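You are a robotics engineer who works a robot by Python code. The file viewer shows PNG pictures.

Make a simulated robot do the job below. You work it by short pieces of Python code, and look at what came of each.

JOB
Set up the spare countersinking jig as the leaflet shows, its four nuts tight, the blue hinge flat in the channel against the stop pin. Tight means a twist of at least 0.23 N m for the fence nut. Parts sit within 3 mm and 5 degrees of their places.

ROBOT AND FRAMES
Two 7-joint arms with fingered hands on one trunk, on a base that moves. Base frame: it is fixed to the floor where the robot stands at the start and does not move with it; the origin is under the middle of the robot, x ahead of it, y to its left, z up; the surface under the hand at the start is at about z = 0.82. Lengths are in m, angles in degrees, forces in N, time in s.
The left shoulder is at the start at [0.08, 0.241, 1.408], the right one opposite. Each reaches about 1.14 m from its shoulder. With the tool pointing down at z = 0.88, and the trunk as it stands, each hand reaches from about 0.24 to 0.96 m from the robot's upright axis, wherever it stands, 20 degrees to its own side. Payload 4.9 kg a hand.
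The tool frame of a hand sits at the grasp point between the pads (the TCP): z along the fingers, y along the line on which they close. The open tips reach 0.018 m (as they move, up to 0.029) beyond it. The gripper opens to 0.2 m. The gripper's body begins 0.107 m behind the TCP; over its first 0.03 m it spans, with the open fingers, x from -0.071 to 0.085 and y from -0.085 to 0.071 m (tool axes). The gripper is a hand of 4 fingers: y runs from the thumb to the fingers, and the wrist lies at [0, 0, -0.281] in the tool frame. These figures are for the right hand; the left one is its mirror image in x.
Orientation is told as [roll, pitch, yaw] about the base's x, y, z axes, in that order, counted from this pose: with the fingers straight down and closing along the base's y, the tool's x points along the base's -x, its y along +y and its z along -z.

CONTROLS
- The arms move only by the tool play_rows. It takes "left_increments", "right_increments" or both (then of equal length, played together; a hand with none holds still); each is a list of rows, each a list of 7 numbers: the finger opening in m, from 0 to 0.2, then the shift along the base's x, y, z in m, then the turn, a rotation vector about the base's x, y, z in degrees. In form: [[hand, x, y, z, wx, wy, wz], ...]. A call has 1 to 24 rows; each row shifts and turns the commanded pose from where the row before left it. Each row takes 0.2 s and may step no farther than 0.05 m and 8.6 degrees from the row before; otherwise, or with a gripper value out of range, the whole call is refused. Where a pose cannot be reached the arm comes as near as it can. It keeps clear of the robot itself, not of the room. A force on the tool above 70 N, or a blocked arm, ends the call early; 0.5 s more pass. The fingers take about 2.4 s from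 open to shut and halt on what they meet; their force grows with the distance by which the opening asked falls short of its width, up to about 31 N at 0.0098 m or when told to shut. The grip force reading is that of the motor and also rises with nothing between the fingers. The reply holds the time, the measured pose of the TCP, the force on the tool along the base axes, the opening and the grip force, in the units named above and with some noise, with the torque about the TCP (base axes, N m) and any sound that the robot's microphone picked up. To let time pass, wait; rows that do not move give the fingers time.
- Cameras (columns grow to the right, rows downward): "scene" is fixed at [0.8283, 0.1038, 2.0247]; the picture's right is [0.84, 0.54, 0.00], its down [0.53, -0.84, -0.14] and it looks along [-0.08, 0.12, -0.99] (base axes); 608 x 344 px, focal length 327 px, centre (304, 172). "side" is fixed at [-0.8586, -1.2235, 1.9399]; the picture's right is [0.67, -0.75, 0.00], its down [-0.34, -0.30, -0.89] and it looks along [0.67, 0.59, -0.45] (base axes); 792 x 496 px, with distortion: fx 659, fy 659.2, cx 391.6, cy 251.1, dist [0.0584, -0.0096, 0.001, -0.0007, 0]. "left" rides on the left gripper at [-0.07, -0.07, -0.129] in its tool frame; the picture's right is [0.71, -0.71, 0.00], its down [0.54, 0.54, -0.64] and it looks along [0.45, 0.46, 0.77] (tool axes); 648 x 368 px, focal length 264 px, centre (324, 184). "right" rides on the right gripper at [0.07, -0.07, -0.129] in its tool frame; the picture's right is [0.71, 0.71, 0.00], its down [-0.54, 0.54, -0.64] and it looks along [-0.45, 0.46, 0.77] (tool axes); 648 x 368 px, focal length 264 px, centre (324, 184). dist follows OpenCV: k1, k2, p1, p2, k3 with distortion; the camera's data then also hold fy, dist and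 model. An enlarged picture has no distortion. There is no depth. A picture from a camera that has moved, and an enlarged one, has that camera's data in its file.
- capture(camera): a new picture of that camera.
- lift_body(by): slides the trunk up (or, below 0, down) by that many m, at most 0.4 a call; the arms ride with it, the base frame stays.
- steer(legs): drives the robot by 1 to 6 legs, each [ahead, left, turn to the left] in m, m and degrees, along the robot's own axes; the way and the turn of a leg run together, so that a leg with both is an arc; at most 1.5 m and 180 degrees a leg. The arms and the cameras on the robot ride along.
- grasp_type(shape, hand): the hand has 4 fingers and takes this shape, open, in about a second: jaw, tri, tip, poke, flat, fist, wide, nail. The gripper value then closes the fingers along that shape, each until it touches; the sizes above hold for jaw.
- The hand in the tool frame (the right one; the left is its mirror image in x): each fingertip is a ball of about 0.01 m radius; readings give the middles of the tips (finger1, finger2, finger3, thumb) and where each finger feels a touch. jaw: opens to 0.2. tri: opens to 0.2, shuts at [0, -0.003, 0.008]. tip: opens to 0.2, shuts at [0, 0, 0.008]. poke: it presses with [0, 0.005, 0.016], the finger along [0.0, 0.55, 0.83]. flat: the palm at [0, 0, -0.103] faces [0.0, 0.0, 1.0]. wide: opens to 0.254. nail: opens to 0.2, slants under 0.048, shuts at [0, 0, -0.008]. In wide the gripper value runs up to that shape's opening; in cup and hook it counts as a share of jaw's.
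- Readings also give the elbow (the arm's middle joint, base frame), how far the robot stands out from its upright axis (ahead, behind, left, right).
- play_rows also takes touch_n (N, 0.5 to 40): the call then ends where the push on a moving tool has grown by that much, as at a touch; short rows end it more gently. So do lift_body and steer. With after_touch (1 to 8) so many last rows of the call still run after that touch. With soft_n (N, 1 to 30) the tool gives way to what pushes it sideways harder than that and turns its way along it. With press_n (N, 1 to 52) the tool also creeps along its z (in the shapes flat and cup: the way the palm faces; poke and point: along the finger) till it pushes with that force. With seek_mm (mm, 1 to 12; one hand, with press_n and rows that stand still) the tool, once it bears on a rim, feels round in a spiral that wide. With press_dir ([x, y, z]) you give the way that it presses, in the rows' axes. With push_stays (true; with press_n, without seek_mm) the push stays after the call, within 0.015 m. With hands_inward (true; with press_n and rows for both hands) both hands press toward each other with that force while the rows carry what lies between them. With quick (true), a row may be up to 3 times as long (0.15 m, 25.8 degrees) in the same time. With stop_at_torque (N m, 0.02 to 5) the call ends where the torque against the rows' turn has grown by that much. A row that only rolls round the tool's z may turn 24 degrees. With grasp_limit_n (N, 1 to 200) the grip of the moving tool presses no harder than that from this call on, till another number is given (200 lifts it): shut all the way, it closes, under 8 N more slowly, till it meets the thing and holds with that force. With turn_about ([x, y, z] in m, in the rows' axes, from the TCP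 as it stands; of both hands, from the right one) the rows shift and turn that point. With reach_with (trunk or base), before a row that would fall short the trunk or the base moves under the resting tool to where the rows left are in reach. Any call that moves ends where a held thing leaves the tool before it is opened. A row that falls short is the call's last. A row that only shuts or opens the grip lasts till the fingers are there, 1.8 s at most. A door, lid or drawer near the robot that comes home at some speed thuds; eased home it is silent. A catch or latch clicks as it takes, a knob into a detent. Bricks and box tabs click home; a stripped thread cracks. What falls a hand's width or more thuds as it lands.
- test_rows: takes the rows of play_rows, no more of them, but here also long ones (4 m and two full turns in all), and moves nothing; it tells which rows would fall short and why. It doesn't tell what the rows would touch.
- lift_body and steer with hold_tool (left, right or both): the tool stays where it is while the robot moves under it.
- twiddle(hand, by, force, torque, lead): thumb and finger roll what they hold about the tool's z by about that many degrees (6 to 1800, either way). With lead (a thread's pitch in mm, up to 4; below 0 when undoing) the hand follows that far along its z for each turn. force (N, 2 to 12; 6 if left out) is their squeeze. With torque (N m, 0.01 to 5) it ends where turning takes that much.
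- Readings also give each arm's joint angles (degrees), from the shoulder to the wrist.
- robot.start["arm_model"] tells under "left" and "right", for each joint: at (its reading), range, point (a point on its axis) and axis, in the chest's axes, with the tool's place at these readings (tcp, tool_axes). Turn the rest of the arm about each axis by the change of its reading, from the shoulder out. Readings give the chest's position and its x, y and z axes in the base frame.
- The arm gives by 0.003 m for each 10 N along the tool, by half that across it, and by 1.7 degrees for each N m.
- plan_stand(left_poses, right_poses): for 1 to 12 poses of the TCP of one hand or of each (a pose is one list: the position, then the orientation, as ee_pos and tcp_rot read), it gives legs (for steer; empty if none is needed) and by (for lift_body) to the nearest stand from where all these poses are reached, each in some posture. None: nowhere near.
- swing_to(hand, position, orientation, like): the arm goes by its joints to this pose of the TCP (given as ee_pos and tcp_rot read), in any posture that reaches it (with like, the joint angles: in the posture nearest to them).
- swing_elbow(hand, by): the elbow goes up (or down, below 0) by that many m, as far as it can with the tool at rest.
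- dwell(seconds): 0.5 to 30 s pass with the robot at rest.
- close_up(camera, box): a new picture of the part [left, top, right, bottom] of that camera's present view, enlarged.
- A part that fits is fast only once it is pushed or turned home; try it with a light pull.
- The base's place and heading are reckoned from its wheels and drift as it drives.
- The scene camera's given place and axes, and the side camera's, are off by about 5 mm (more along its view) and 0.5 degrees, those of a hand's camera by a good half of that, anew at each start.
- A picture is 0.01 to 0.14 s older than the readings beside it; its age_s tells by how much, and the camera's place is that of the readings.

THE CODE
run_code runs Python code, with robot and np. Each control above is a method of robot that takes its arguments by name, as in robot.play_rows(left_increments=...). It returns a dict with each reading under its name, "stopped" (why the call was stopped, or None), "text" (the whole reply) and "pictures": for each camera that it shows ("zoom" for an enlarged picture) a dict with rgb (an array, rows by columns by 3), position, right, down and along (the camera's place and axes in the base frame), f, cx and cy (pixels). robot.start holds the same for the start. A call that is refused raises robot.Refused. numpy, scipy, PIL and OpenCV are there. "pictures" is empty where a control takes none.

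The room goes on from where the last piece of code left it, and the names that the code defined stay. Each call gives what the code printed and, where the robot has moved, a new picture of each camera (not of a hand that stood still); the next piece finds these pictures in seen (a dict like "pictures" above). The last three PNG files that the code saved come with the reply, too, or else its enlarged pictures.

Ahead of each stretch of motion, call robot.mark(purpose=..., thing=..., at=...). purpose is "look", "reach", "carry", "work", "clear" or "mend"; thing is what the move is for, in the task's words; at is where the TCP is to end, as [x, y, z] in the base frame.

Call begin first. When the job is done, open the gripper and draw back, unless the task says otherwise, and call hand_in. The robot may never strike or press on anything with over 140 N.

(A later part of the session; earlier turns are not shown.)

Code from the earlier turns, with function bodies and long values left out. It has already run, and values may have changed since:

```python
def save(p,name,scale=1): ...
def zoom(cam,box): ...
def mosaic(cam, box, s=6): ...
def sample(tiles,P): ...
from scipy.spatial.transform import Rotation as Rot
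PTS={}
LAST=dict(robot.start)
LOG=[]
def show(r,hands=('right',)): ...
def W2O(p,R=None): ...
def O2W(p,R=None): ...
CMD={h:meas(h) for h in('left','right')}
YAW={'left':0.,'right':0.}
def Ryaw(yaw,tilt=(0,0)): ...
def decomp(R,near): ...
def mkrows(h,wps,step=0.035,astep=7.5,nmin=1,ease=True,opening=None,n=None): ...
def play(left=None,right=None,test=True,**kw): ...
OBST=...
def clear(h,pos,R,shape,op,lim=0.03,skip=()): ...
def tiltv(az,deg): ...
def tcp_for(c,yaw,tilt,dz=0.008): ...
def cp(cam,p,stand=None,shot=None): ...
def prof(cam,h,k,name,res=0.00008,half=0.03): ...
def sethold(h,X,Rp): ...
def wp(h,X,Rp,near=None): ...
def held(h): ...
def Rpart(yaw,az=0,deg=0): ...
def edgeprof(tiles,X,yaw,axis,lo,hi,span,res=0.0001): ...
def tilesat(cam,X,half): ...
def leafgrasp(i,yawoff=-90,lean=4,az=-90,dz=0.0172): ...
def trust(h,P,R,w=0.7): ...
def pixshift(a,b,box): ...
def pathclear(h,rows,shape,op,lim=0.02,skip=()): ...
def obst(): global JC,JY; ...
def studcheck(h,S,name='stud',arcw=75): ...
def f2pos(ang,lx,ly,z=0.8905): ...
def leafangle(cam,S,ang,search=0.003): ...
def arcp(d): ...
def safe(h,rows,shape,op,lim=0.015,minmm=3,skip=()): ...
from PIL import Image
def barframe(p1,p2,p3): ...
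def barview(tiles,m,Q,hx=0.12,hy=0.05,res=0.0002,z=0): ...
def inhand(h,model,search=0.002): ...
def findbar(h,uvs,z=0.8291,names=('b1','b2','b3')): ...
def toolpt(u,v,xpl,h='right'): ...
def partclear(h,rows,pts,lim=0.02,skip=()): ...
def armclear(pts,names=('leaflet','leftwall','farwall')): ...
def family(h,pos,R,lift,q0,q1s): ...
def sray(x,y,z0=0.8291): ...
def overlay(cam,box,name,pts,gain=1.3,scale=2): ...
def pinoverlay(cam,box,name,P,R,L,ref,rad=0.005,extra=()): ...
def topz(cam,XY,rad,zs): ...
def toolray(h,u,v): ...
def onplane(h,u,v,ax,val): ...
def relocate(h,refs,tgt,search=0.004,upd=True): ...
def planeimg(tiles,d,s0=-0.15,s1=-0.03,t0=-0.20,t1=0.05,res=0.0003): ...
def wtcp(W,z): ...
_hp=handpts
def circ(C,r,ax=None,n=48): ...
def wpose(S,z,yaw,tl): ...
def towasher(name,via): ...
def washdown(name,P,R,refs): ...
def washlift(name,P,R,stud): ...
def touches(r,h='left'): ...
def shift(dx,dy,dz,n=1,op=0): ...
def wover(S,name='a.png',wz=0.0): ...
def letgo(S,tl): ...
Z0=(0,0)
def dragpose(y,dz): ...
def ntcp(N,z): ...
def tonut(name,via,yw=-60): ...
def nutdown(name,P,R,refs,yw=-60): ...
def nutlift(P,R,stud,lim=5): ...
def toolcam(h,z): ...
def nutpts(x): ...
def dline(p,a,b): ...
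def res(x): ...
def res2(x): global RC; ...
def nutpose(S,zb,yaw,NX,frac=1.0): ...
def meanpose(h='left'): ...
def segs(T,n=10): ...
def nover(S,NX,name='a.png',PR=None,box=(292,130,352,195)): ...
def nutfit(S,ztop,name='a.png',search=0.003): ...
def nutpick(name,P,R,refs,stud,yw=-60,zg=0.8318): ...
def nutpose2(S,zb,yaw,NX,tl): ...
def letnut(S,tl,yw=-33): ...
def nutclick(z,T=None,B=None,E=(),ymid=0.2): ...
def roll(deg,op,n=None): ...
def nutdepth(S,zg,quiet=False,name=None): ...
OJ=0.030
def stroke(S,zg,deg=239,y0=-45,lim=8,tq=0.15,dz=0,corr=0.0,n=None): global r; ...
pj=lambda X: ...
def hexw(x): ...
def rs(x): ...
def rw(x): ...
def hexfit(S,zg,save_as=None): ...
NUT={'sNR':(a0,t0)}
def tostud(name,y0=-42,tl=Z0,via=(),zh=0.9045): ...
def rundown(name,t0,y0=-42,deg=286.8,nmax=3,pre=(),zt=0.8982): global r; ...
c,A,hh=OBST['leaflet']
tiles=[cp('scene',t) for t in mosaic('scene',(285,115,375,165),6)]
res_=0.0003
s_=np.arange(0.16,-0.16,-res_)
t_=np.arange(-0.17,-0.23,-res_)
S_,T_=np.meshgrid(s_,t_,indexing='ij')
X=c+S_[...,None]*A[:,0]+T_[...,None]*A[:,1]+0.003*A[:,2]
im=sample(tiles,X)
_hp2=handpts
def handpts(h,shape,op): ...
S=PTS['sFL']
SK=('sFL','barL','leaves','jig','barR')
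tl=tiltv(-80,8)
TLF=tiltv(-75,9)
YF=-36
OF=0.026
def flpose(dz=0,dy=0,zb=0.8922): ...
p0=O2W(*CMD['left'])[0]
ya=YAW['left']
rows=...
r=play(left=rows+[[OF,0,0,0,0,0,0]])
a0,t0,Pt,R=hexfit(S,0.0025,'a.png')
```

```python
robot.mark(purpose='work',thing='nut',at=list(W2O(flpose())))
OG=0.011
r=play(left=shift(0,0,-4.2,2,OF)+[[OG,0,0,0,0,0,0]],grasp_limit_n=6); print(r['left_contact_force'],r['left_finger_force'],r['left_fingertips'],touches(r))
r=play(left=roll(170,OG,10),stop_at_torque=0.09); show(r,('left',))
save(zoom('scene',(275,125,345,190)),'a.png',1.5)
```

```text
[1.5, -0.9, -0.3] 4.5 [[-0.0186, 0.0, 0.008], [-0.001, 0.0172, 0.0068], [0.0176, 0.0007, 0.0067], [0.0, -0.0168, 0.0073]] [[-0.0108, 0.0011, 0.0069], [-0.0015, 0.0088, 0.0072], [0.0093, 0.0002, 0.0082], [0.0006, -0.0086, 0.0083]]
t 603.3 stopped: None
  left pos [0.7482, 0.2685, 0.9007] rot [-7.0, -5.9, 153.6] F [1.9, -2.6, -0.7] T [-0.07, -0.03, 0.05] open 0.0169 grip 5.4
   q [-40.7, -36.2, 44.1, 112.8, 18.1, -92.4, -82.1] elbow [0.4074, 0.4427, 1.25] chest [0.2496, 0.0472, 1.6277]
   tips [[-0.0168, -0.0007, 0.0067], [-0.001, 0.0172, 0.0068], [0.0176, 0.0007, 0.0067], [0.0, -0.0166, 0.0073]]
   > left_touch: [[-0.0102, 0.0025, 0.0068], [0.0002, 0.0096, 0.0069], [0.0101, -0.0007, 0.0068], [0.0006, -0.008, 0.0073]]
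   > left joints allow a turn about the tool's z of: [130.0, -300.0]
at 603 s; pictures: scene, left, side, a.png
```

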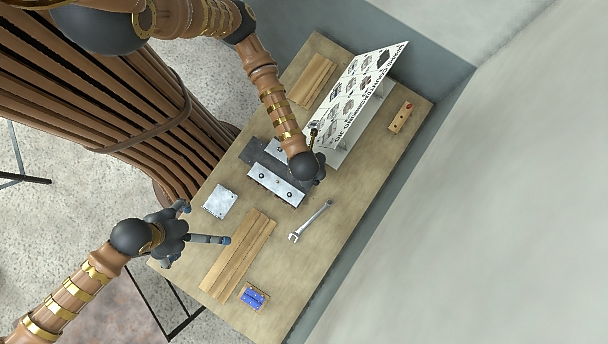

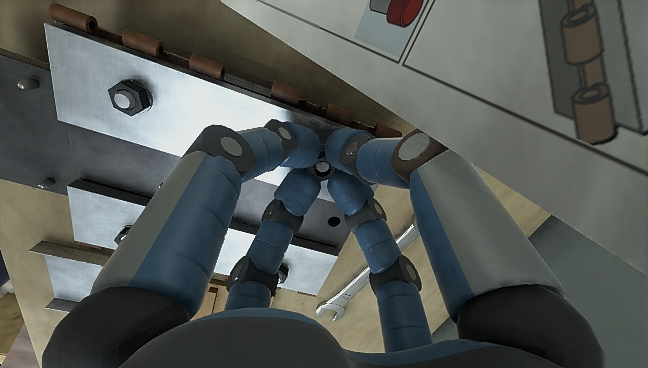

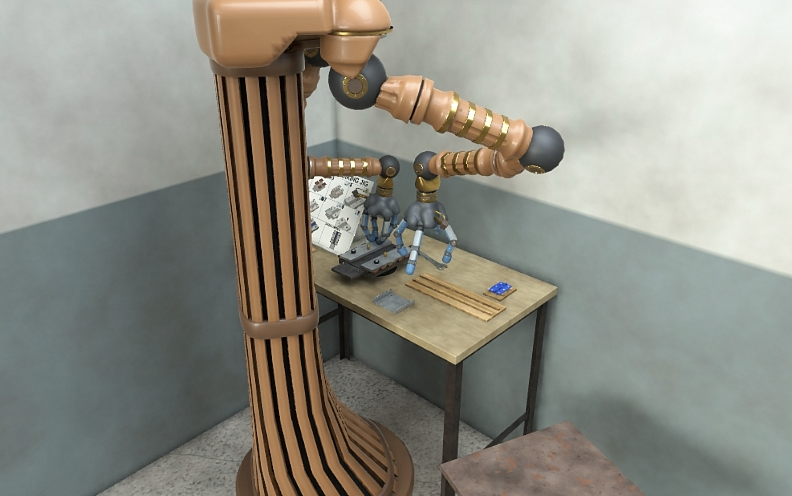

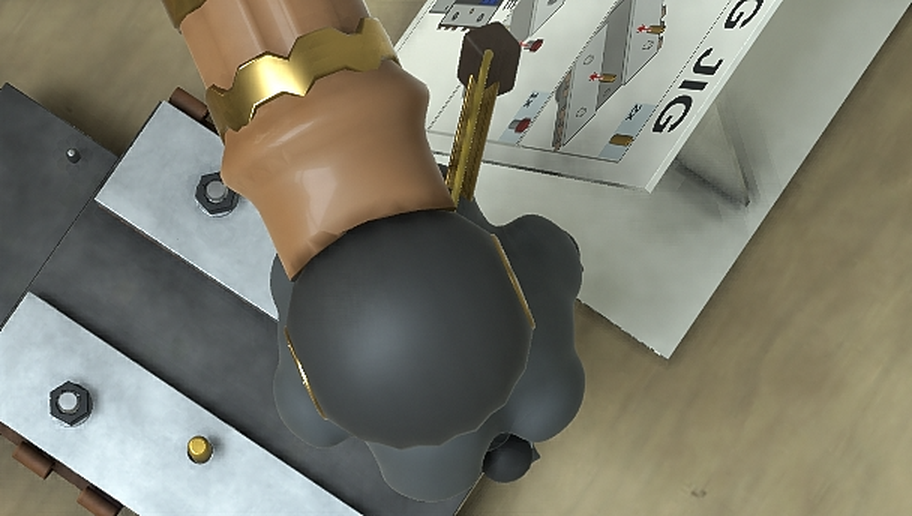

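```python
OF=0.025; YS=54
def flback(y0=YS,dz=0):
    global r
    rows=[[OF,0,0,0,0,0,0]]+shift(0,-2,10,1,OF)+shift(0,-12,5,1,OF)+roll(YAW['left']-y0,OF)+shift(0,12,-3,1,OF)+shift(0,2,-8,1,OF)+shift(0,0,-4+dz,1,OF)
    w=pathclear('left',rows[1:],'jw',None,0.008,skip=('barL','leaves','sFL')); print(w)
    r=play(left=rows+[[OF,0,0,0,0,0,0]]); print('t',r['t'],r['stopped'],r['left_contact_force'],r['left_ee_pos'],r['left_joint angles'],r['left_elbow'],YAW['left'])
flback()
a0,t0,Pt,R=hexfit(S,0.0017,'a.png'); print('target',flpose(),'is',Pt)
```

```text
{}
t 608.4 None [0.5, 0.2, 2.2] [0.7473, 0.2675, 0.8995] [28.8, -18.9, 6.6, 112.8, -6.7, -95.6, 141.6] [0.3411, 0.2167, 1.1941] 53.99999999999828
nut top - stud top 2.57 mm (lateral -0.02) q 1.00 0.60  hand-stud [0.1  0.33] z 0.8998
hex corner az 39.5  top 2.58  score 4.03
target [0.744  0.2694 0.9001] is [0.7438 0.271  0.8998]
at 608 s; pictures: scene, left, side, a.png
```

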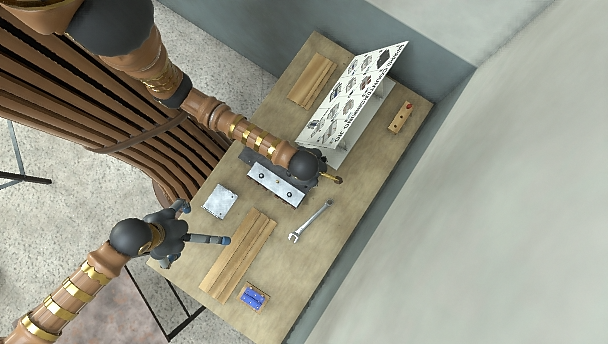

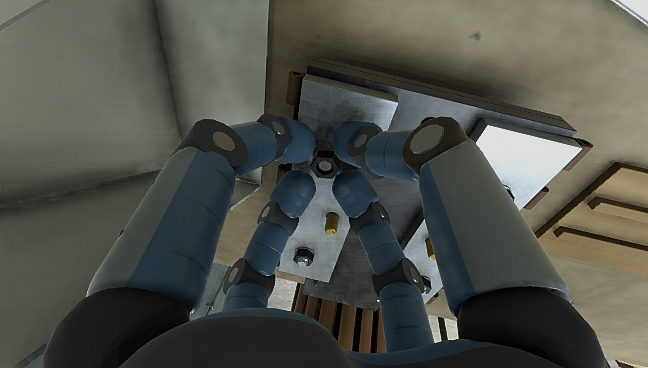

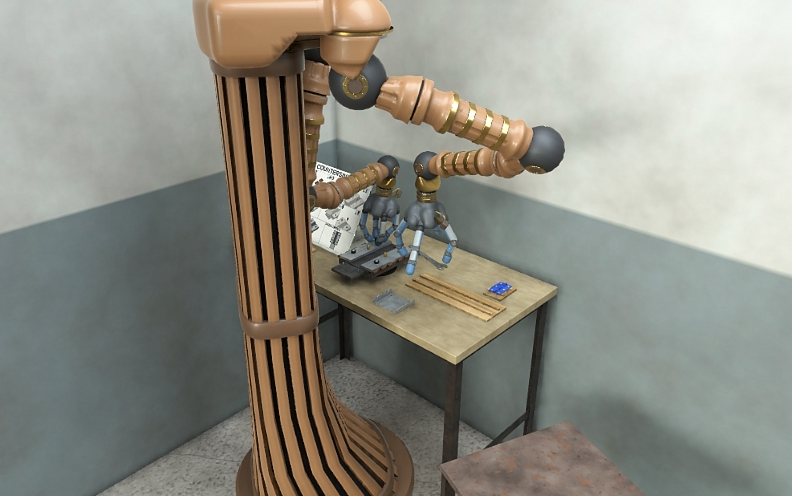

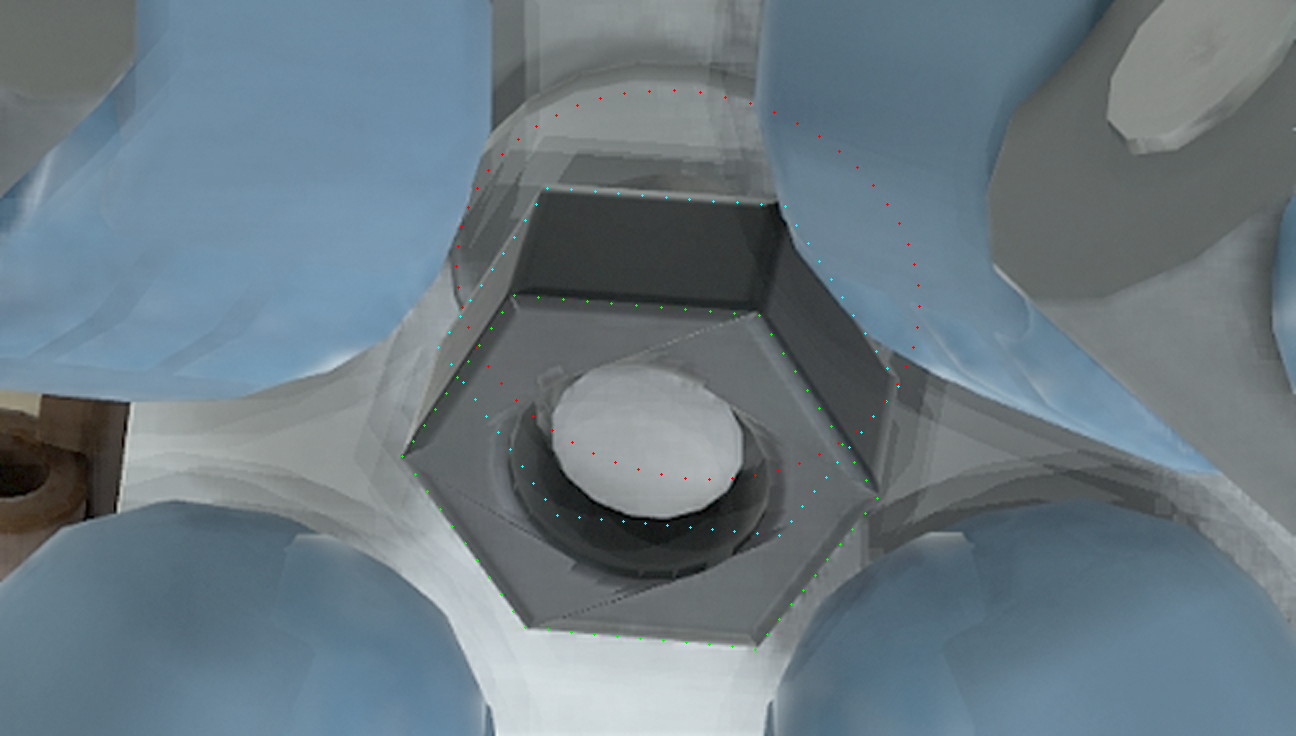

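```python
import inspect
print(list(OBST.keys()))
print(NUT, OF, OG, TLF, YAW)
S=PTS['sFL']
a0,t0,Pt,R=hexfit(S,0.0025,'a.png')
p=robot.capture(camera='left')['pictures']['left']; save(p,'b.png',2)
```

```text
['leaflet', 'lbase', 'farwall', 'leftwall', 'table', 'jig', 'ext', 'sNL', 'sNR', 'sFL', 'sFR', 'tray', 'rack', 'leaves', 'block', 'gus1', 'barR', 'spanner', 'barL', 'dL', 'red', 'dR', 'wboard', 'wrail']
{'sNR': (np.float64(5.0), np.float64(-3.56)), 'sNL': (np.float64(45.5), np.float64(-3.5)), 'sFR': (np.float64(25.0), np.float64(-3.56))} 0.025 0.011 (np.float64(8.693332436601615), np.float64(2.3293714059226867)) {'left': np.float64(53.99999999999828), 'right': np.float64(22.000000000000007)}
nut top - stud top 2.51 mm (lateral -0.03) q 1.00 0.64  hand-stud [0.1  0.33] z 0.8998
hex corner az 39.5  top 2.62  score 4.03
at 608 s; pictures: a.png, b.png
```

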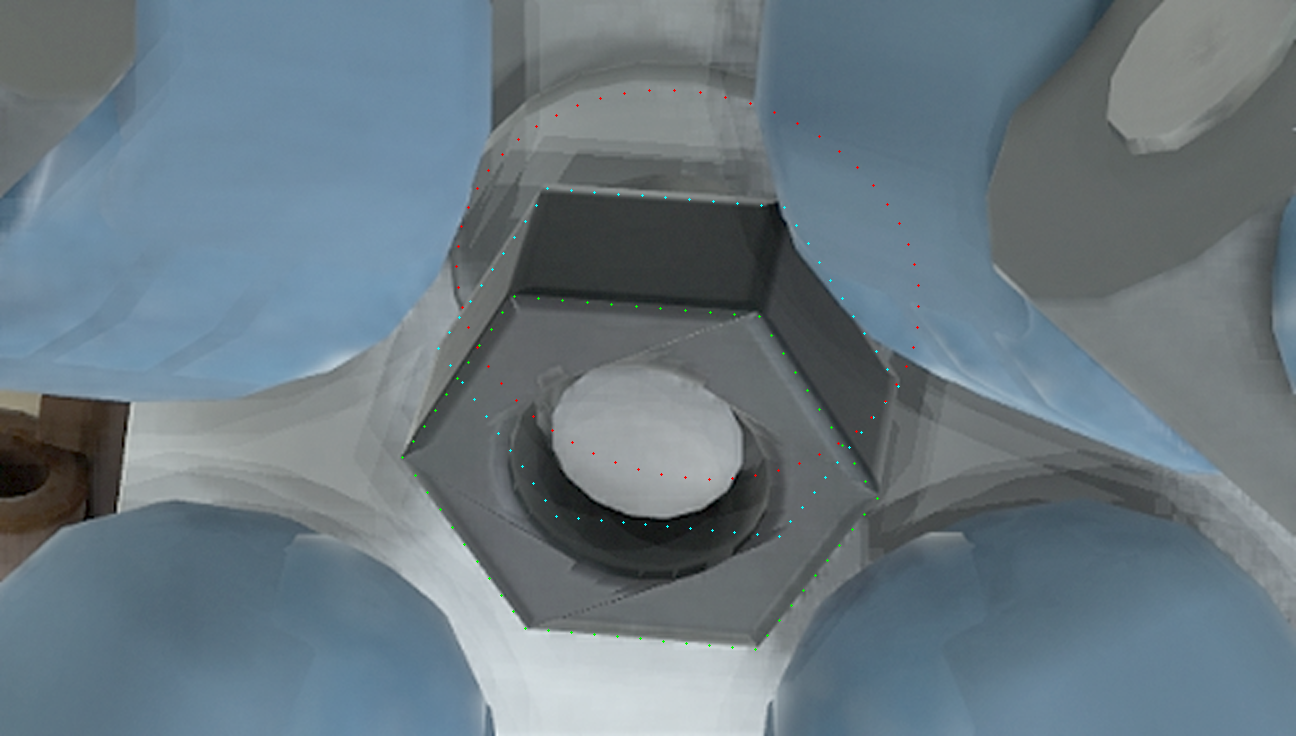

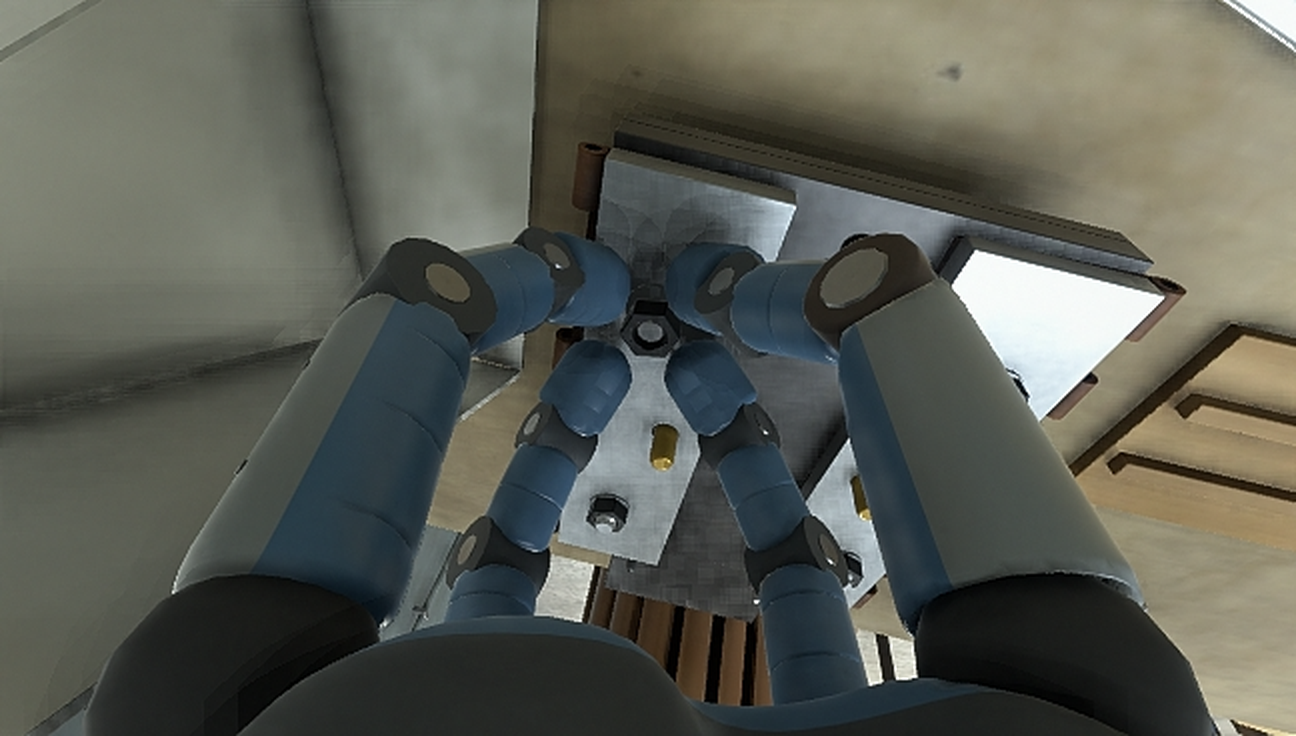

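```python
for L in LOG[-11:]:
    print(L['t'],L['stopped'],L['left_ee_pos'],L['left_tcp_rot'],'F',L['left_contact_force'],'T',L['left_ft_torque'],'op',L['left_opening'],'ff',L['left_finger_force'],'\n     tips',L['left_fingertips'],'\n     touch',L.get('left_touch'))
```

```text
579.5 None [0.7419, 0.1535, 0.8981] [-0.4, -0.2, -42.4] F [-0.1, -0.3, -0.1] T [-0.02, 0.0, -0.01] op 0.013 ff 5.7 
     tips [[-0.0168, -0.0012, 0.008], [0.0012, 0.0169, 0.0088], [0.0148, -0.0004, 0.008], [0.0002, -0.0156, 0.0079]] 
     touch [[-0.0096, 0.0008, 0.0097], [-0.0021, 0.01, 0.0085], [0.0077, -0.0027, 0.0088], [0.0014, -0.0091, 0.0106]]
582.5 None [0.7419, 0.1523, 0.8994] [0.0, -0.2, 19.2] F [-0.6, -1.5, 3.3] T [-0.02, 0.03, 0.01] op 0.0133 ff 6.3 
     tips [[-0.0168, -0.0012, 0.008], [0.0009, 0.0167, 0.0079], [0.0148, -0.0004, 0.008], [0.0002, -0.0156, 0.0079]] 
     touch [[-0.0097, 0.0001, 0.01], [-0.0024, 0.0088, 0.0098], [0.0074, -0.0016, 0.01], [0.0006, -0.0092, 0.0101]]
586.8 None [0.742, 0.1539, 0.8994] [-0.2, 0.0, -42.2] F [0.0, -0.3, 0.0] T [0.0, 0.0, 0.0] op 0.0294 ff 0.1 
     tips [[-0.0253, 0.0006, 0.0086], [-0.0005, 0.0244, 0.0081], [0.0257, -0.0009, 0.008], [0.0001, -0.0253, 0.0075]] 
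     touch None
588.0 None [0.7423, 0.1541, 0.8996] [-0.1, -0.1, -42.4] F [-0.5, -0.9, 2.2] T [0.01, -0.02, -0.04] op 0.0097 ff 6.0 
     tips [[-0.0167, 0.0004, 0.0076], [-0.0006, 0.0171, 0.0087], [0.0142, 0.0007, 0.0074], [-0.0003, -0.0157, 0.009]] 
     touch [[-0.0097, 0.002, 0.011], [-0.0018, 0.0102, 0.0109], [0.0068, -0.0015, 0.0112], [-0.0001, -0.0086, 0.0117]]
590.8 None [0.7414, 0.153, 0.9018] [0.0, -0.1, 41.6] F [-0.4, -0.7, 11.0] T [-0.02, 0.04, 0.05] op 0.0103 ff 6.3 
     tips [[-0.013, 0.0013, 0.0059], [0.0, 0.0106, 0.0063], [0.0117, -0.0005, 0.0057], [0.0, -0.0099, 0.006]] 
     touch [None, [-0.0003, 0.0083, 0.0123], [0.0077, -0.0006, 0.014], [-0.0017, -0.0086, 0.0139]]
592.8 None [0.7413, 0.1535, 0.902] [0.0, 0.0, 41.7] F [-1.0, 0.2, 0.3] T [0.02, -0.01, -0.03] op 0.0298 ff 0.1 
     tips [[-0.0249, 0.0001, 0.0077], [0.0003, 0.025, 0.0081], [0.025, 0.0003, 0.0085], [-0.0005, -0.0254, 0.0096]] 
     touch None
595.0 None [0.7416, 0.1527, 0.9005] [-0.1, -0.4, -103.2] F [0.9, 0.6, 0.2] T [-0.01, 0.01, 0.0] op 0.0299 ff 0.1 
     tips [[-0.0249, 0.0001, 0.0077], [0.0003, 0.025, 0.0081], [0.025, 0.0003, 0.0085], [-0.0001, -0.0248, 0.0079]] 
     touch None
598.7 None [0.747, 0.2684, 0.9054] [5.6, 6.6, -36.3] F [0.0, -0.9, 1.3] T [0.01, 0.04, 0.0] op 0.027 ff 0.1 
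     tips [[-0.0231, 0.001, 0.0081], [0.0, 0.0241, 0.0076], [0.0223, -0.0004, 0.0077], [0.0004, -0.0226, 0.0078]] 
     touch None
600.9 None [0.7473, 0.268, 0.9009] [5.6, 6.6, -36.3] F [1.5, -0.9, -0.3] T [-0.02, 0.0, 0.02] op 0.0179 ff 4.5 
     tips [[-0.0186, 0.0, 0.008], [-0.001, 0.0172, 0.0068], [0.0176, 0.0007, 0.0067], [0.0, -0.0168, 0.0073]] 
     touch [[-0.0108, 0.0011, 0.0069], [-0.0015, 0.0088, 0.0072], [0.0093, 0.0002, 0.0082], [0.0006, -0.0086, 0.0083]]
603.3 None [0.7482, 0.2685, 0.9007] [-7.0, -5.9, 153.6] F [1.9, -2.6, -0.7] T [-0.07, -0.03, 0.05] op 0.0169 ff 5.4 
     tips [[-0.0168, -0.0007, 0.0067], [-0.001, 0.0172, 0.0068], [0.0176, 0.0007, 0.0067], [0.0, -0.0166, 0.0073]] 
     touch [[-0.0102, 0.0025, 0.0068], [0.0002, 0.0096, 0.0069], [0.0101, -0.0007, 0.0068], [0.0006, -0.008, 0.0073]]
608.4 None [0.7473, 0.2675, 0.8995] [7.0, -5.8, 53.0] F [0.5, 0.2, 2.2] T [-0.06, -0.03, 0.04] op 0.025 ff 0.1 
     tips [[-0.0224, 0.0, 0.0079], [-0.0002, 0.0214, 0.0082], [0.023, -0.0003, 0.0082], [-0.0002, -0.0224, 0.0084]] 
     touch [None, None, None, [0.0058, -0.0229, 0.0188]]
at 608 s; pictures: none, as the robot has not moved
```

```python
S=PTS['sFL']
def cl(yaw,az,lean,op=0.016,zb=0.8922,shape='jw'):
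    tl=tiltv(az,lean); P=tcp_for([S[0],S[1],zb],yaw,tl)
    c=[x for x in clear('left',P,Ryaw(yaw,tl),shape,op,0.03) if x[0] in('leaflet','lbase')]
    return c[0] if c else None
for yaw in range(90,20,-6):
    print(yaw,[ (l,cl(yaw,-90,l)[1:]) for l in (0,2,3,4,5,6,7)])
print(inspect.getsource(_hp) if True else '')
print(OBST['leaflet'])
```

```text
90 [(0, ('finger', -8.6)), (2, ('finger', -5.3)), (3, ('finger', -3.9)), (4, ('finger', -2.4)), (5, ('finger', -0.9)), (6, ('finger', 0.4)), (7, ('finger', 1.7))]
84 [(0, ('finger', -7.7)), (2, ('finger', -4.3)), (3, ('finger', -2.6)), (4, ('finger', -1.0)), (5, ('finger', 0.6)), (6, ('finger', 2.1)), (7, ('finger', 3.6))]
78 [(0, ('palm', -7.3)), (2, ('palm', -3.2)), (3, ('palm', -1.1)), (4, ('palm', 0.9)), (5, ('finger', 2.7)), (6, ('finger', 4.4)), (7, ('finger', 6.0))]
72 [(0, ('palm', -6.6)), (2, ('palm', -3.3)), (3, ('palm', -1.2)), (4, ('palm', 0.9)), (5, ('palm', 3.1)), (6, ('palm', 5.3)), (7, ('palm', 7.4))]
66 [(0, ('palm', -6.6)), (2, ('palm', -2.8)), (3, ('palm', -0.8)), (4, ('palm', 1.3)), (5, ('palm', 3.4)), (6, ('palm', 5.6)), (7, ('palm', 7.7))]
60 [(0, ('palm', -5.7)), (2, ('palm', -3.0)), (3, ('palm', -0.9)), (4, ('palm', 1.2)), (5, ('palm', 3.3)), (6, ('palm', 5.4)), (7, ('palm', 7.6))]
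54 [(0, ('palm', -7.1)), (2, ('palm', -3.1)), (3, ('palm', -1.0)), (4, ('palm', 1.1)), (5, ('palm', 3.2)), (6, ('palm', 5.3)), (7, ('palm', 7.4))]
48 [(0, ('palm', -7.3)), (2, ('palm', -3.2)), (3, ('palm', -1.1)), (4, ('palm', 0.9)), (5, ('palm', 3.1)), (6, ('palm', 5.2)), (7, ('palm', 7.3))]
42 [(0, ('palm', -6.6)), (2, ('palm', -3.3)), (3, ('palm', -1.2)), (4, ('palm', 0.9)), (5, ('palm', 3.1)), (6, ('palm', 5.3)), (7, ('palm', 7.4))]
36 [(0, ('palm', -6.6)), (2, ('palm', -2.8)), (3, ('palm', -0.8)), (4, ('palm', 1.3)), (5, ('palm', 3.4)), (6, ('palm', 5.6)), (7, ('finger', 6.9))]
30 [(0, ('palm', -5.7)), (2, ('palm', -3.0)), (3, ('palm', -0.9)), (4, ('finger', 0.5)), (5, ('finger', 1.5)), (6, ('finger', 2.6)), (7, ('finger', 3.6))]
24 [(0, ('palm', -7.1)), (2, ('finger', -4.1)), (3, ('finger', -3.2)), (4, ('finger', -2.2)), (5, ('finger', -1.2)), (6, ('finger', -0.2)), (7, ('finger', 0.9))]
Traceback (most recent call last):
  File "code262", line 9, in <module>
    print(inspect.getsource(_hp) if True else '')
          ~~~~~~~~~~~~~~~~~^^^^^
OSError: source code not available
at 608 s; pictures: none, as the robot has not moved
```

```python
S=PTS['sFL']; Y1=76; TL1=tiltv(-70,4.7); ZB=0.8955
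P1=tcp_for([S[0]+0.0002,S[1]-0.001,ZB],Y1,TL1)
robot.mark(purpose='mend',thing='nut',at=list(W2O(P1)))
rows=mkrows('left',[(P1,Y1,TL1,OF)],step=0.02,astep=8,nmin=3)
print(len(rows),pathclear('left',rows,'jw',None,0.008,skip=('sFL',)))
r=play(left=rows+[[OF,0,0,0,0,0,0]])
print(r['t'],r['stopped'],r['left_contact_force'],r['left_ee_pos'],r['left_tcp_rot'],r.get('left_touch'),r['left_joint angles'])
a0,t0,Pt,R=hexfit(S,0.0025,'a.png')
print('ball centre - stud',np.round((Pt+R[:,2]*0.008-S)*1000,2))
```

```text
4 {('barL', 'tip'): (2.5, 0), ('leaves', 'tip'): (6.2, 0), ('leaflet', 'palm'): (2.9, 3), ('leaflet', 'finger'): (3.5, 3)}
609.7 None [0.3, 0.1, -0.5] [0.7469, 0.2664, 0.903] [2.6, -3.9, 75.4] None [35.1, -19.0, 4.8, 113.6, -3.0, -95.7, 159.5]
nut top - stud top 2.53 mm (lateral -0.04) q 1.00 0.51  hand-stud [-0.75 -0.16] z 0.9027
hex corner az 41.0  top 2.56  score 4.23
ball centre - stud [-0.97  0.46  4.48]
at 610 s; pictures: scene, left, side, a.png
```

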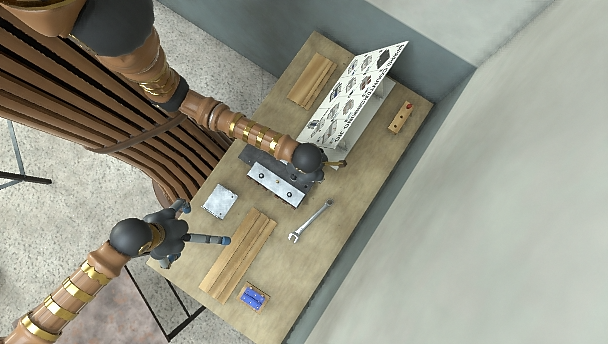

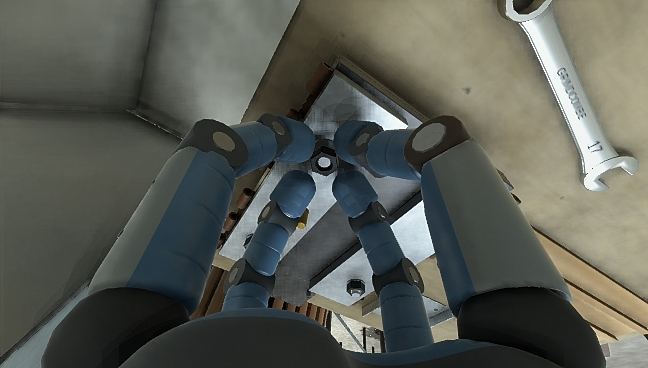

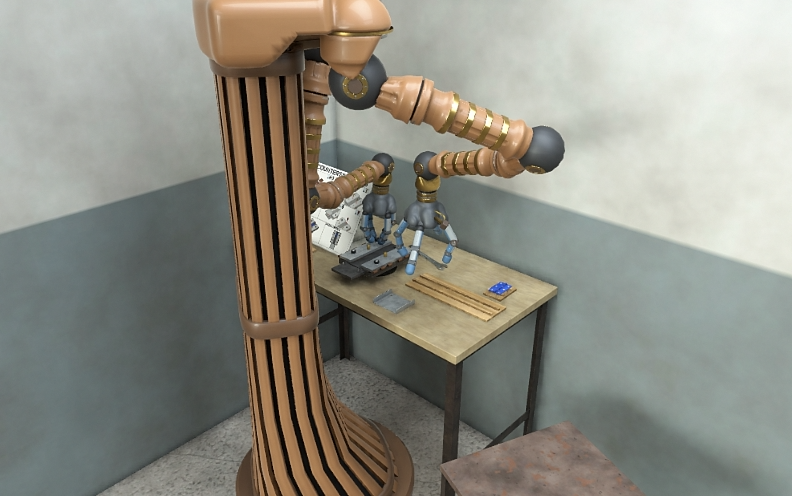

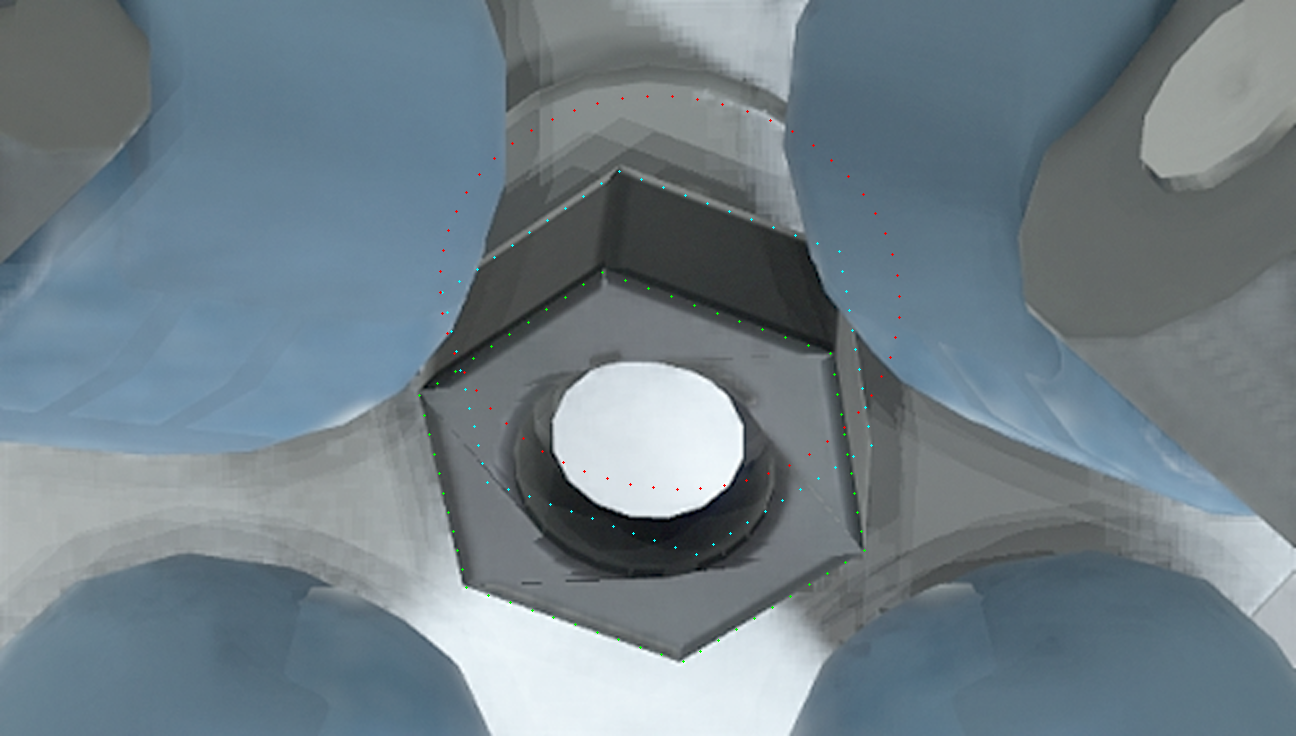

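```python
robot.mark(purpose='work',thing='nut',at=list(W2O(P1)))
r=play(left=shift(0.8,-0.4,0,1,OF)+[[OG,0,0,0,0,0,0]],grasp_limit_n=4,test=False)
print(r['t'],r['stopped'],r['left_contact_force'],r['left_ee_pos'],r['left_opening'],r['left_finger_force'],r['left_fingertips'],r.get('left_touch'))
p0,R0=CMD['left']; c0=p0+R0[:,2]*0.008; rows=[]; n=5
for k in range(n):
    Ra=Rot.from_rotvec([0,0,np.radians(-40*k/n)]).as_matrix(); Rb=Rot.from_rotvec([0,0,np.radians(-40*(k+1)/n)]).as_matrix()
    d=(Rb-Ra)@(p0-c0); rows.append([OG,d[0],d[1],-0.0006/n,0,0,-40/n])
print(pathclear('left',rows,'jw',0.016,0.008,skip=('sFL',)))
r=play(left=rows,stop_at_torque=0.12)
print(r['t'],r['stopped'],r['left_contact_force'],r['left_ft_torque'],r['left_ee_pos'],r['left_tcp_rot'],r['left_opening'],r['left_finger_force'],r['left_fingertips'],r.get('left_touch'))
r=play(left=[[OF,0,0,0,0,0,0]],test=False)
a0,t0,Pt,R=hexfit(S,0.0024,'a.png'); print(YAW['left'],'ball centre - stud',np.round((Pt+R[:,2]*0.008-S)*1000,2))
```

```text
611.0 None [-1.3, -0.7, -0.4] [0.7486, 0.2672, 0.9038] 0.018 3.4 [[-0.0171, 0.0, 0.0075], [0.0002, 0.0168, 0.0074], [0.0165, 0.0001, 0.0064], [0.0008, -0.0177, 0.0083]] [[-0.0082, -0.0002, 0.0109], [-0.0008, 0.0103, 0.0116], [0.0083, -0.0003, 0.0097], [0.0005, -0.0099, 0.0094]]
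{('leaflet', 'palm'): (3.7, 0), ('barL', 'tip'): (6.0, 4), ('leaflet', 'finger'): (5.7, 4)}
614.0 None [-2.4, -2.2, 4.6] [0.01, 0.0, 0.03] [0.7472, 0.2677, 0.9045] [2.6, -4.0, 35.2] 0.0165 4.2 [[-0.016, -0.0001, 0.0069], [0.0005, 0.0157, 0.007], [0.0161, -0.0005, 0.0078], [0.0002, -0.0157, 0.007]] [[-0.0092, 0.0003, 0.012], [-0.0003, 0.0098, 0.0119], [0.008, -0.0002, 0.0103], [0.0005, -0.0098, 0.0116]]
nut top - stud top 2.38 mm (lateral 0.05) q 0.94 0.60  hand-stud [0.24 0.24] z 0.9029
hex corner az 6.5  top 2.40  score 3.88
-39.366120253261435 ball centre - stud [0.49 0.86 4.73]
at 616 s; pictures: scene, left, side, a.png
```

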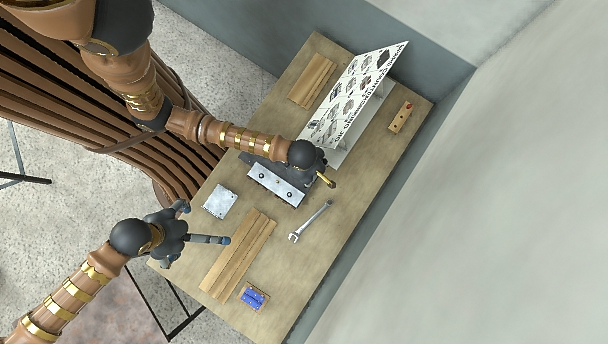

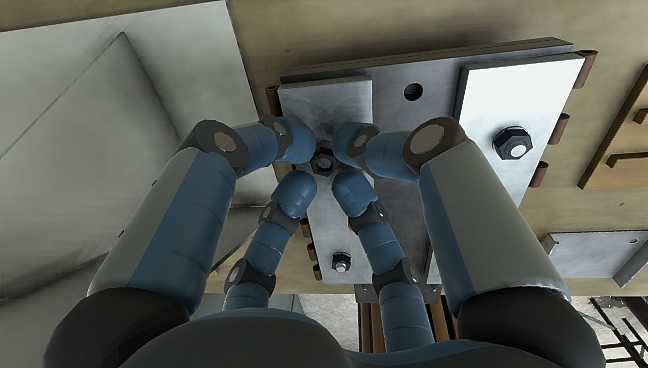

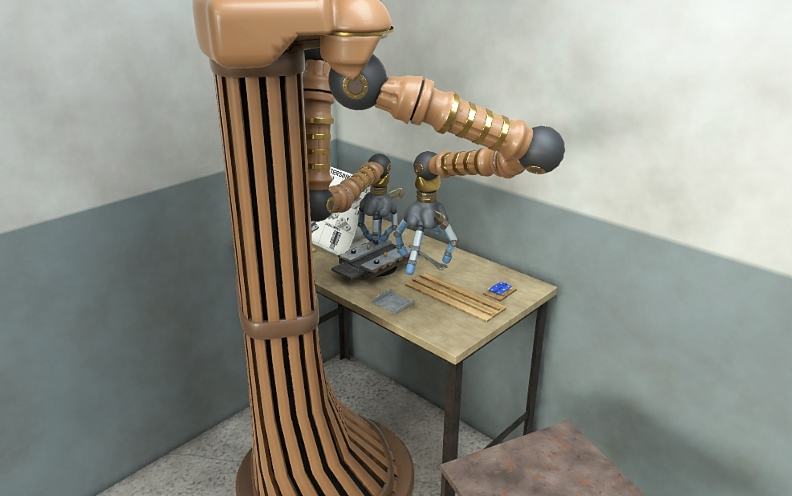

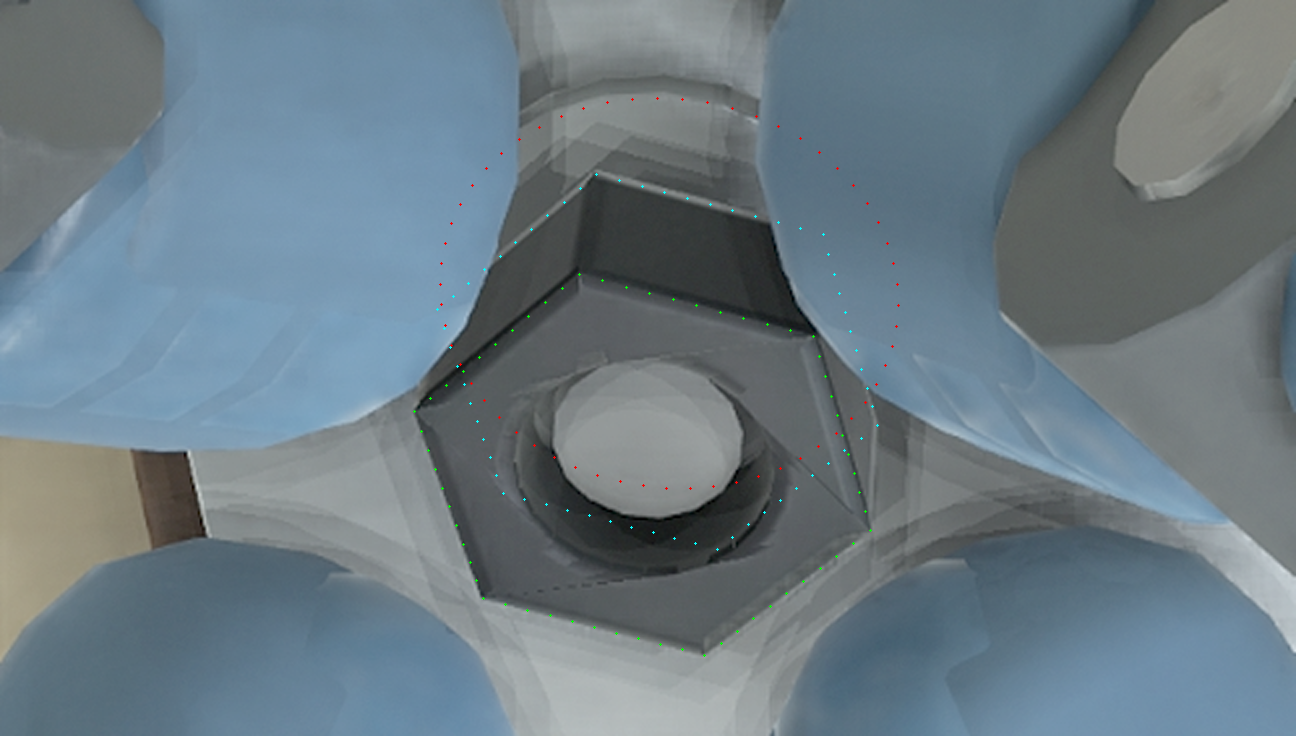

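```python
import types
used={}
def names(co):
    s=set(co.co_names)
    for c in co.co_consts:
        if isinstance(c,types.CodeType): s|=names(c)
    return s
for k_,v_ in list(globals().items()):
    if isinstance(v_,types.FunctionType) and v_.__globals__ is globals():
        for nm in names(v_.__code__):
            if nm in globals() and not callable(globals()[nm]) and not isinstance(globals()[nm],types.ModuleType): used.setdefault(nm,[]).append(k_)
print({k:v[:4] for k,v in used.items()})
R0=np.diag([-1.,1,-1])
YAW['left']=decomp(O2W(*CMD['left'])[1],36)[0]; print(YAW, decomp(O2W(*CMD['left'])[1],36), O2W(*CMD['left'])[0], Ryaw(0,Z0))
print(decomp(O2W(*CMD['right'])[1],22))
```

```text
{'robot': ['zoom', 'fk', 'chest_at', 'play'], 'OPEN': ['g', 'mkrows', 'advance'], 'YAW': ['g', 'mkrows', 'advance', 'resync'], 'T': ['g', 'fk', 'R2rpy', 'ik'], 'CMD': ['g', 'mkrows', 'advance', 'resync'], 'Bp': ['rs'], 'Tp': ['rs'], 'OBS': ['add', 'bundle', 'commit', 'shotpose'], 'SHOTSIG': ['bundle', 'locate'], 'STAND': ['bundle', 'W2O', 'O2W', 'shotpose'], 'EXTRA': ['bundle'], 'GROUPS': ['bundle', 'obst'], 'CAL': ['bundle', 'camfor', '_cp0', 'locate'], 'PTS': ['bundle', 'observe', 'leafyaw', 'locate'], 'SHOT': ['bundle', 'shotpose', '_cp0'], 'LAST': ['cp', 'rec', 'meas', 'tipsoverlay'], 'POSE': ['cp', 'setpose', 'prof', 'locate'], 'AM': ['fk', 'ik', 'ik2', 'family'], 'R0': ['rpy2R', 'R2rpy', 'Ryaw', 'decomp'], 'LOG': ['rec'], 'CURSTAND': ['W2O', 'O2W', 'observe', '_cp0'], 'SIZE': ['zoomat', 'orthoview', 'tilesat'], 'THUMBS': ['findc', 'sheet', 'partpose', 'wover'], 'THICK': ['observe'], 'PEND': ['observe', 'commit', 'locate', 'relocate'], 'RAD': ['observe', 'pinoverlay'], 'SHOTN': ['observe'], 'OBST': ['clear', 'obst', 'partclear', 'armclear'], 'TAG': ['clear'], 'MOUNT': ['camR',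 'tcpcam', 'shotpose', 'camfor'], 'HELD': ['sethold', 'wp', 'held', 'partclear'], 'JY': ['obst'], 'S1': ['obst'], 'E3': ['obst'], 'ey': ['obst'], 'C1': ['obst'], 'I3': ['obst'], 'JC': ['obst'], 'E': ['obst'], 'u': ['f2pos'], 'S': ['f2pos', 'arcp', 'hexw', 'rw'], 'p0': ['arcp'], 'c': ['arcp', 'planeimg'], 'BAR': ['findbar'], 'so': ['sray'], 'A': ['planeimg'], 'WH': ['wpose'], 'TW': ['towasher', 'washdown'], 'TD': ['dragpose'], 'FI': ['dragpose'], 'YDG': ['dragpose'], 'ON': ['tonut', 'nutdown', 'nutpick'], 'TN': ['tonut', 'nutdown', 'nutpick'], 'c_': ['nutpts', 'hexw', 'hexfit'], 'RC': ['nutpts', 'res2'], 'NT': ['nutpts', 'nutpose', 'nover', 'nutpose2'], 'pc': ['pj'], 'hole': ['res'], 'holeb': ['res'], 'r': ['stroke', 'rundown', 'flback'], 'OJ': ['stroke', 'tostud', 'rundown'], 'Wp': ['rw'], 'Z0': ['tostud'], 'NUT': ['rundown'], 'YF': ['flpose'], 'TLF': ['flpose'], 'OF': ['flback']}
{'left': np.float64(36.0), 'right': np.float64(22.000000000000007)} (np.float64(36.0), array([ 4.4166, -1.6075])) [0.7444 0.2686 0.9029] [[-1.  0.  0.]
 [ 0.  1.  0.]
 [ 0.  0. -1.]]
(np.float64(22.000000000000007), array([0., 0.]))
at 616 s; pictures: none, as the robot has not moved
```

```python
PF=flpose(0.0006,-0.002)
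robot.mark(purpose='work',thing='nut',at=list(W2O(PF)))
rows=mkrows('left',[(PF,36,TLF,OF)],step=0.02,astep=8,nmin=2)
print(len(rows),pathclear('left',rows,'jw',None,0.008,skip=('sFL',)))
r=play(left=rows+[[OG,0,0,0,0,0,0]],grasp_limit_n=6)
def rep(r): print(r['t'],r['stopped'],'F',r['left_contact_force'],'T',r['left_ft_torque'],r['left_ee_pos'],r['left_tcp_rot'],'op',r['left_opening'],r['left_finger_force'],'\n   ',r['left_fingertips'],'\n   ',r.get('left_touch'))
rep(r)
rows=roll(240,OG); print(pathclear('left',rows,'jw',0.016,0.008,skip=('sFL','barL','leaves')))
r=play(left=rows,stop_at_torque=0.12); rep(r); print(YAW)
```

```text
2 {('barL', 'tip'): (1.8, 1), ('leaflet', 'finger'): (5.0, 0), ('leaves', 'tip'): (5.5, 1)}
617.6 None F [0.0, 1.4, 0.1] T [0.03, 0.02, 0.0] [0.7468, 0.2657, 0.8995] [8.3, -3.4, 35.2] op 0.0188 4.4 
    [[-0.0178, 0.0006, 0.0065], [0.0001, 0.0172, 0.0076], [0.0149, 0.0, 0.0068], [0.0, -0.0177, 0.0067]] 
    [[-0.01, -0.0005, 0.0074], [-0.0014, 0.0098, 0.0095], [0.0067, 0.0001, 0.0068], [-0.001, -0.0109, 0.0083]]
{('leaflet', 'finger'): (3.2, 4)}
620.3 None F [1.0, 2.8, 1.9] T [0.03, 0.0, 0.02] [0.7482, 0.2653, 0.902] [-7.4, -5.9, 155.6] op 0.018 5.5 
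    [[-0.0163, -0.0005, 0.0061], [-0.0014, 0.0163, 0.0062], [0.0156, -0.0014, 0.007], [0.0, -0.0174, 0.0068]] 
    [[-0.0092, -0.0024, 0.0117], [0.0008, 0.008, 0.0081], [0.0086, -0.0005, 0.0089], [-0.0022, -0.0102, 0.0111]]
{'left': np.float64(-203.99999999999847), 'right': np.float64(22.000000000000007)}
at 620 s; pictures: scene, left, side
```

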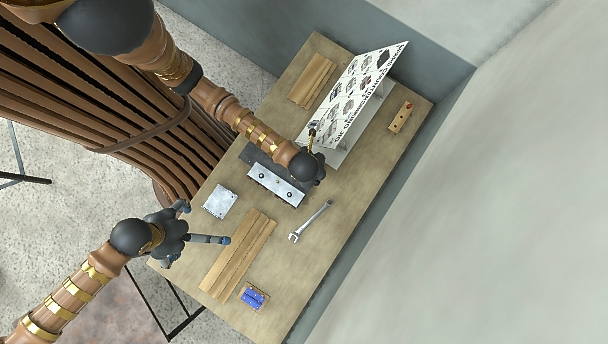

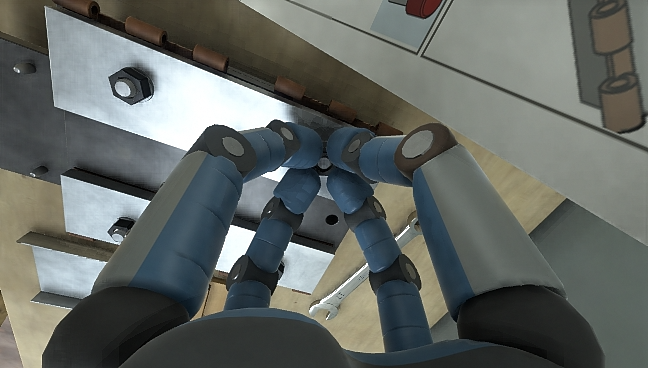

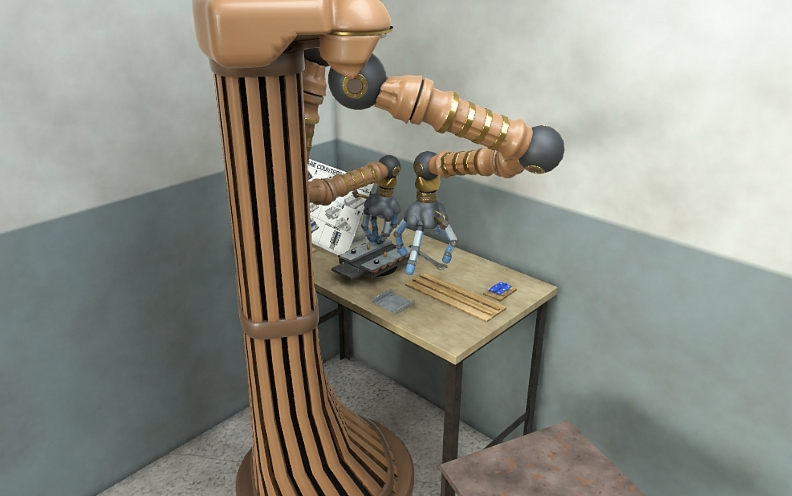

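```python
flback(54,0)
a0,t0,Pt,R=hexfit(S,0.0014,'a.png'); print('ball centre - stud',np.round((Pt+R[:,2]*0.008-S)*1000,2),LAST.get('left_touch'))
```

```text
{}
t 624.8 None [-0.3, -1.2, 0.9] [0.7467, 0.2672, 0.9007] [64.1, -20.2, -18.0, 113.0, -14.8, -93.5, 129.3] [0.3498, 0.1316, 1.1927] 53.99999999999804
nut top - stud top 1.47 mm (lateral 0.01) q 1.00 0.78  hand-stud [-0.5  -0.95] z 0.9002
hex corner az 18.5  top 1.40  score 4.35
ball centre - stud [-0.8   0.22  2.06] None
at 625 s; pictures: scene, left, side, a.png
```

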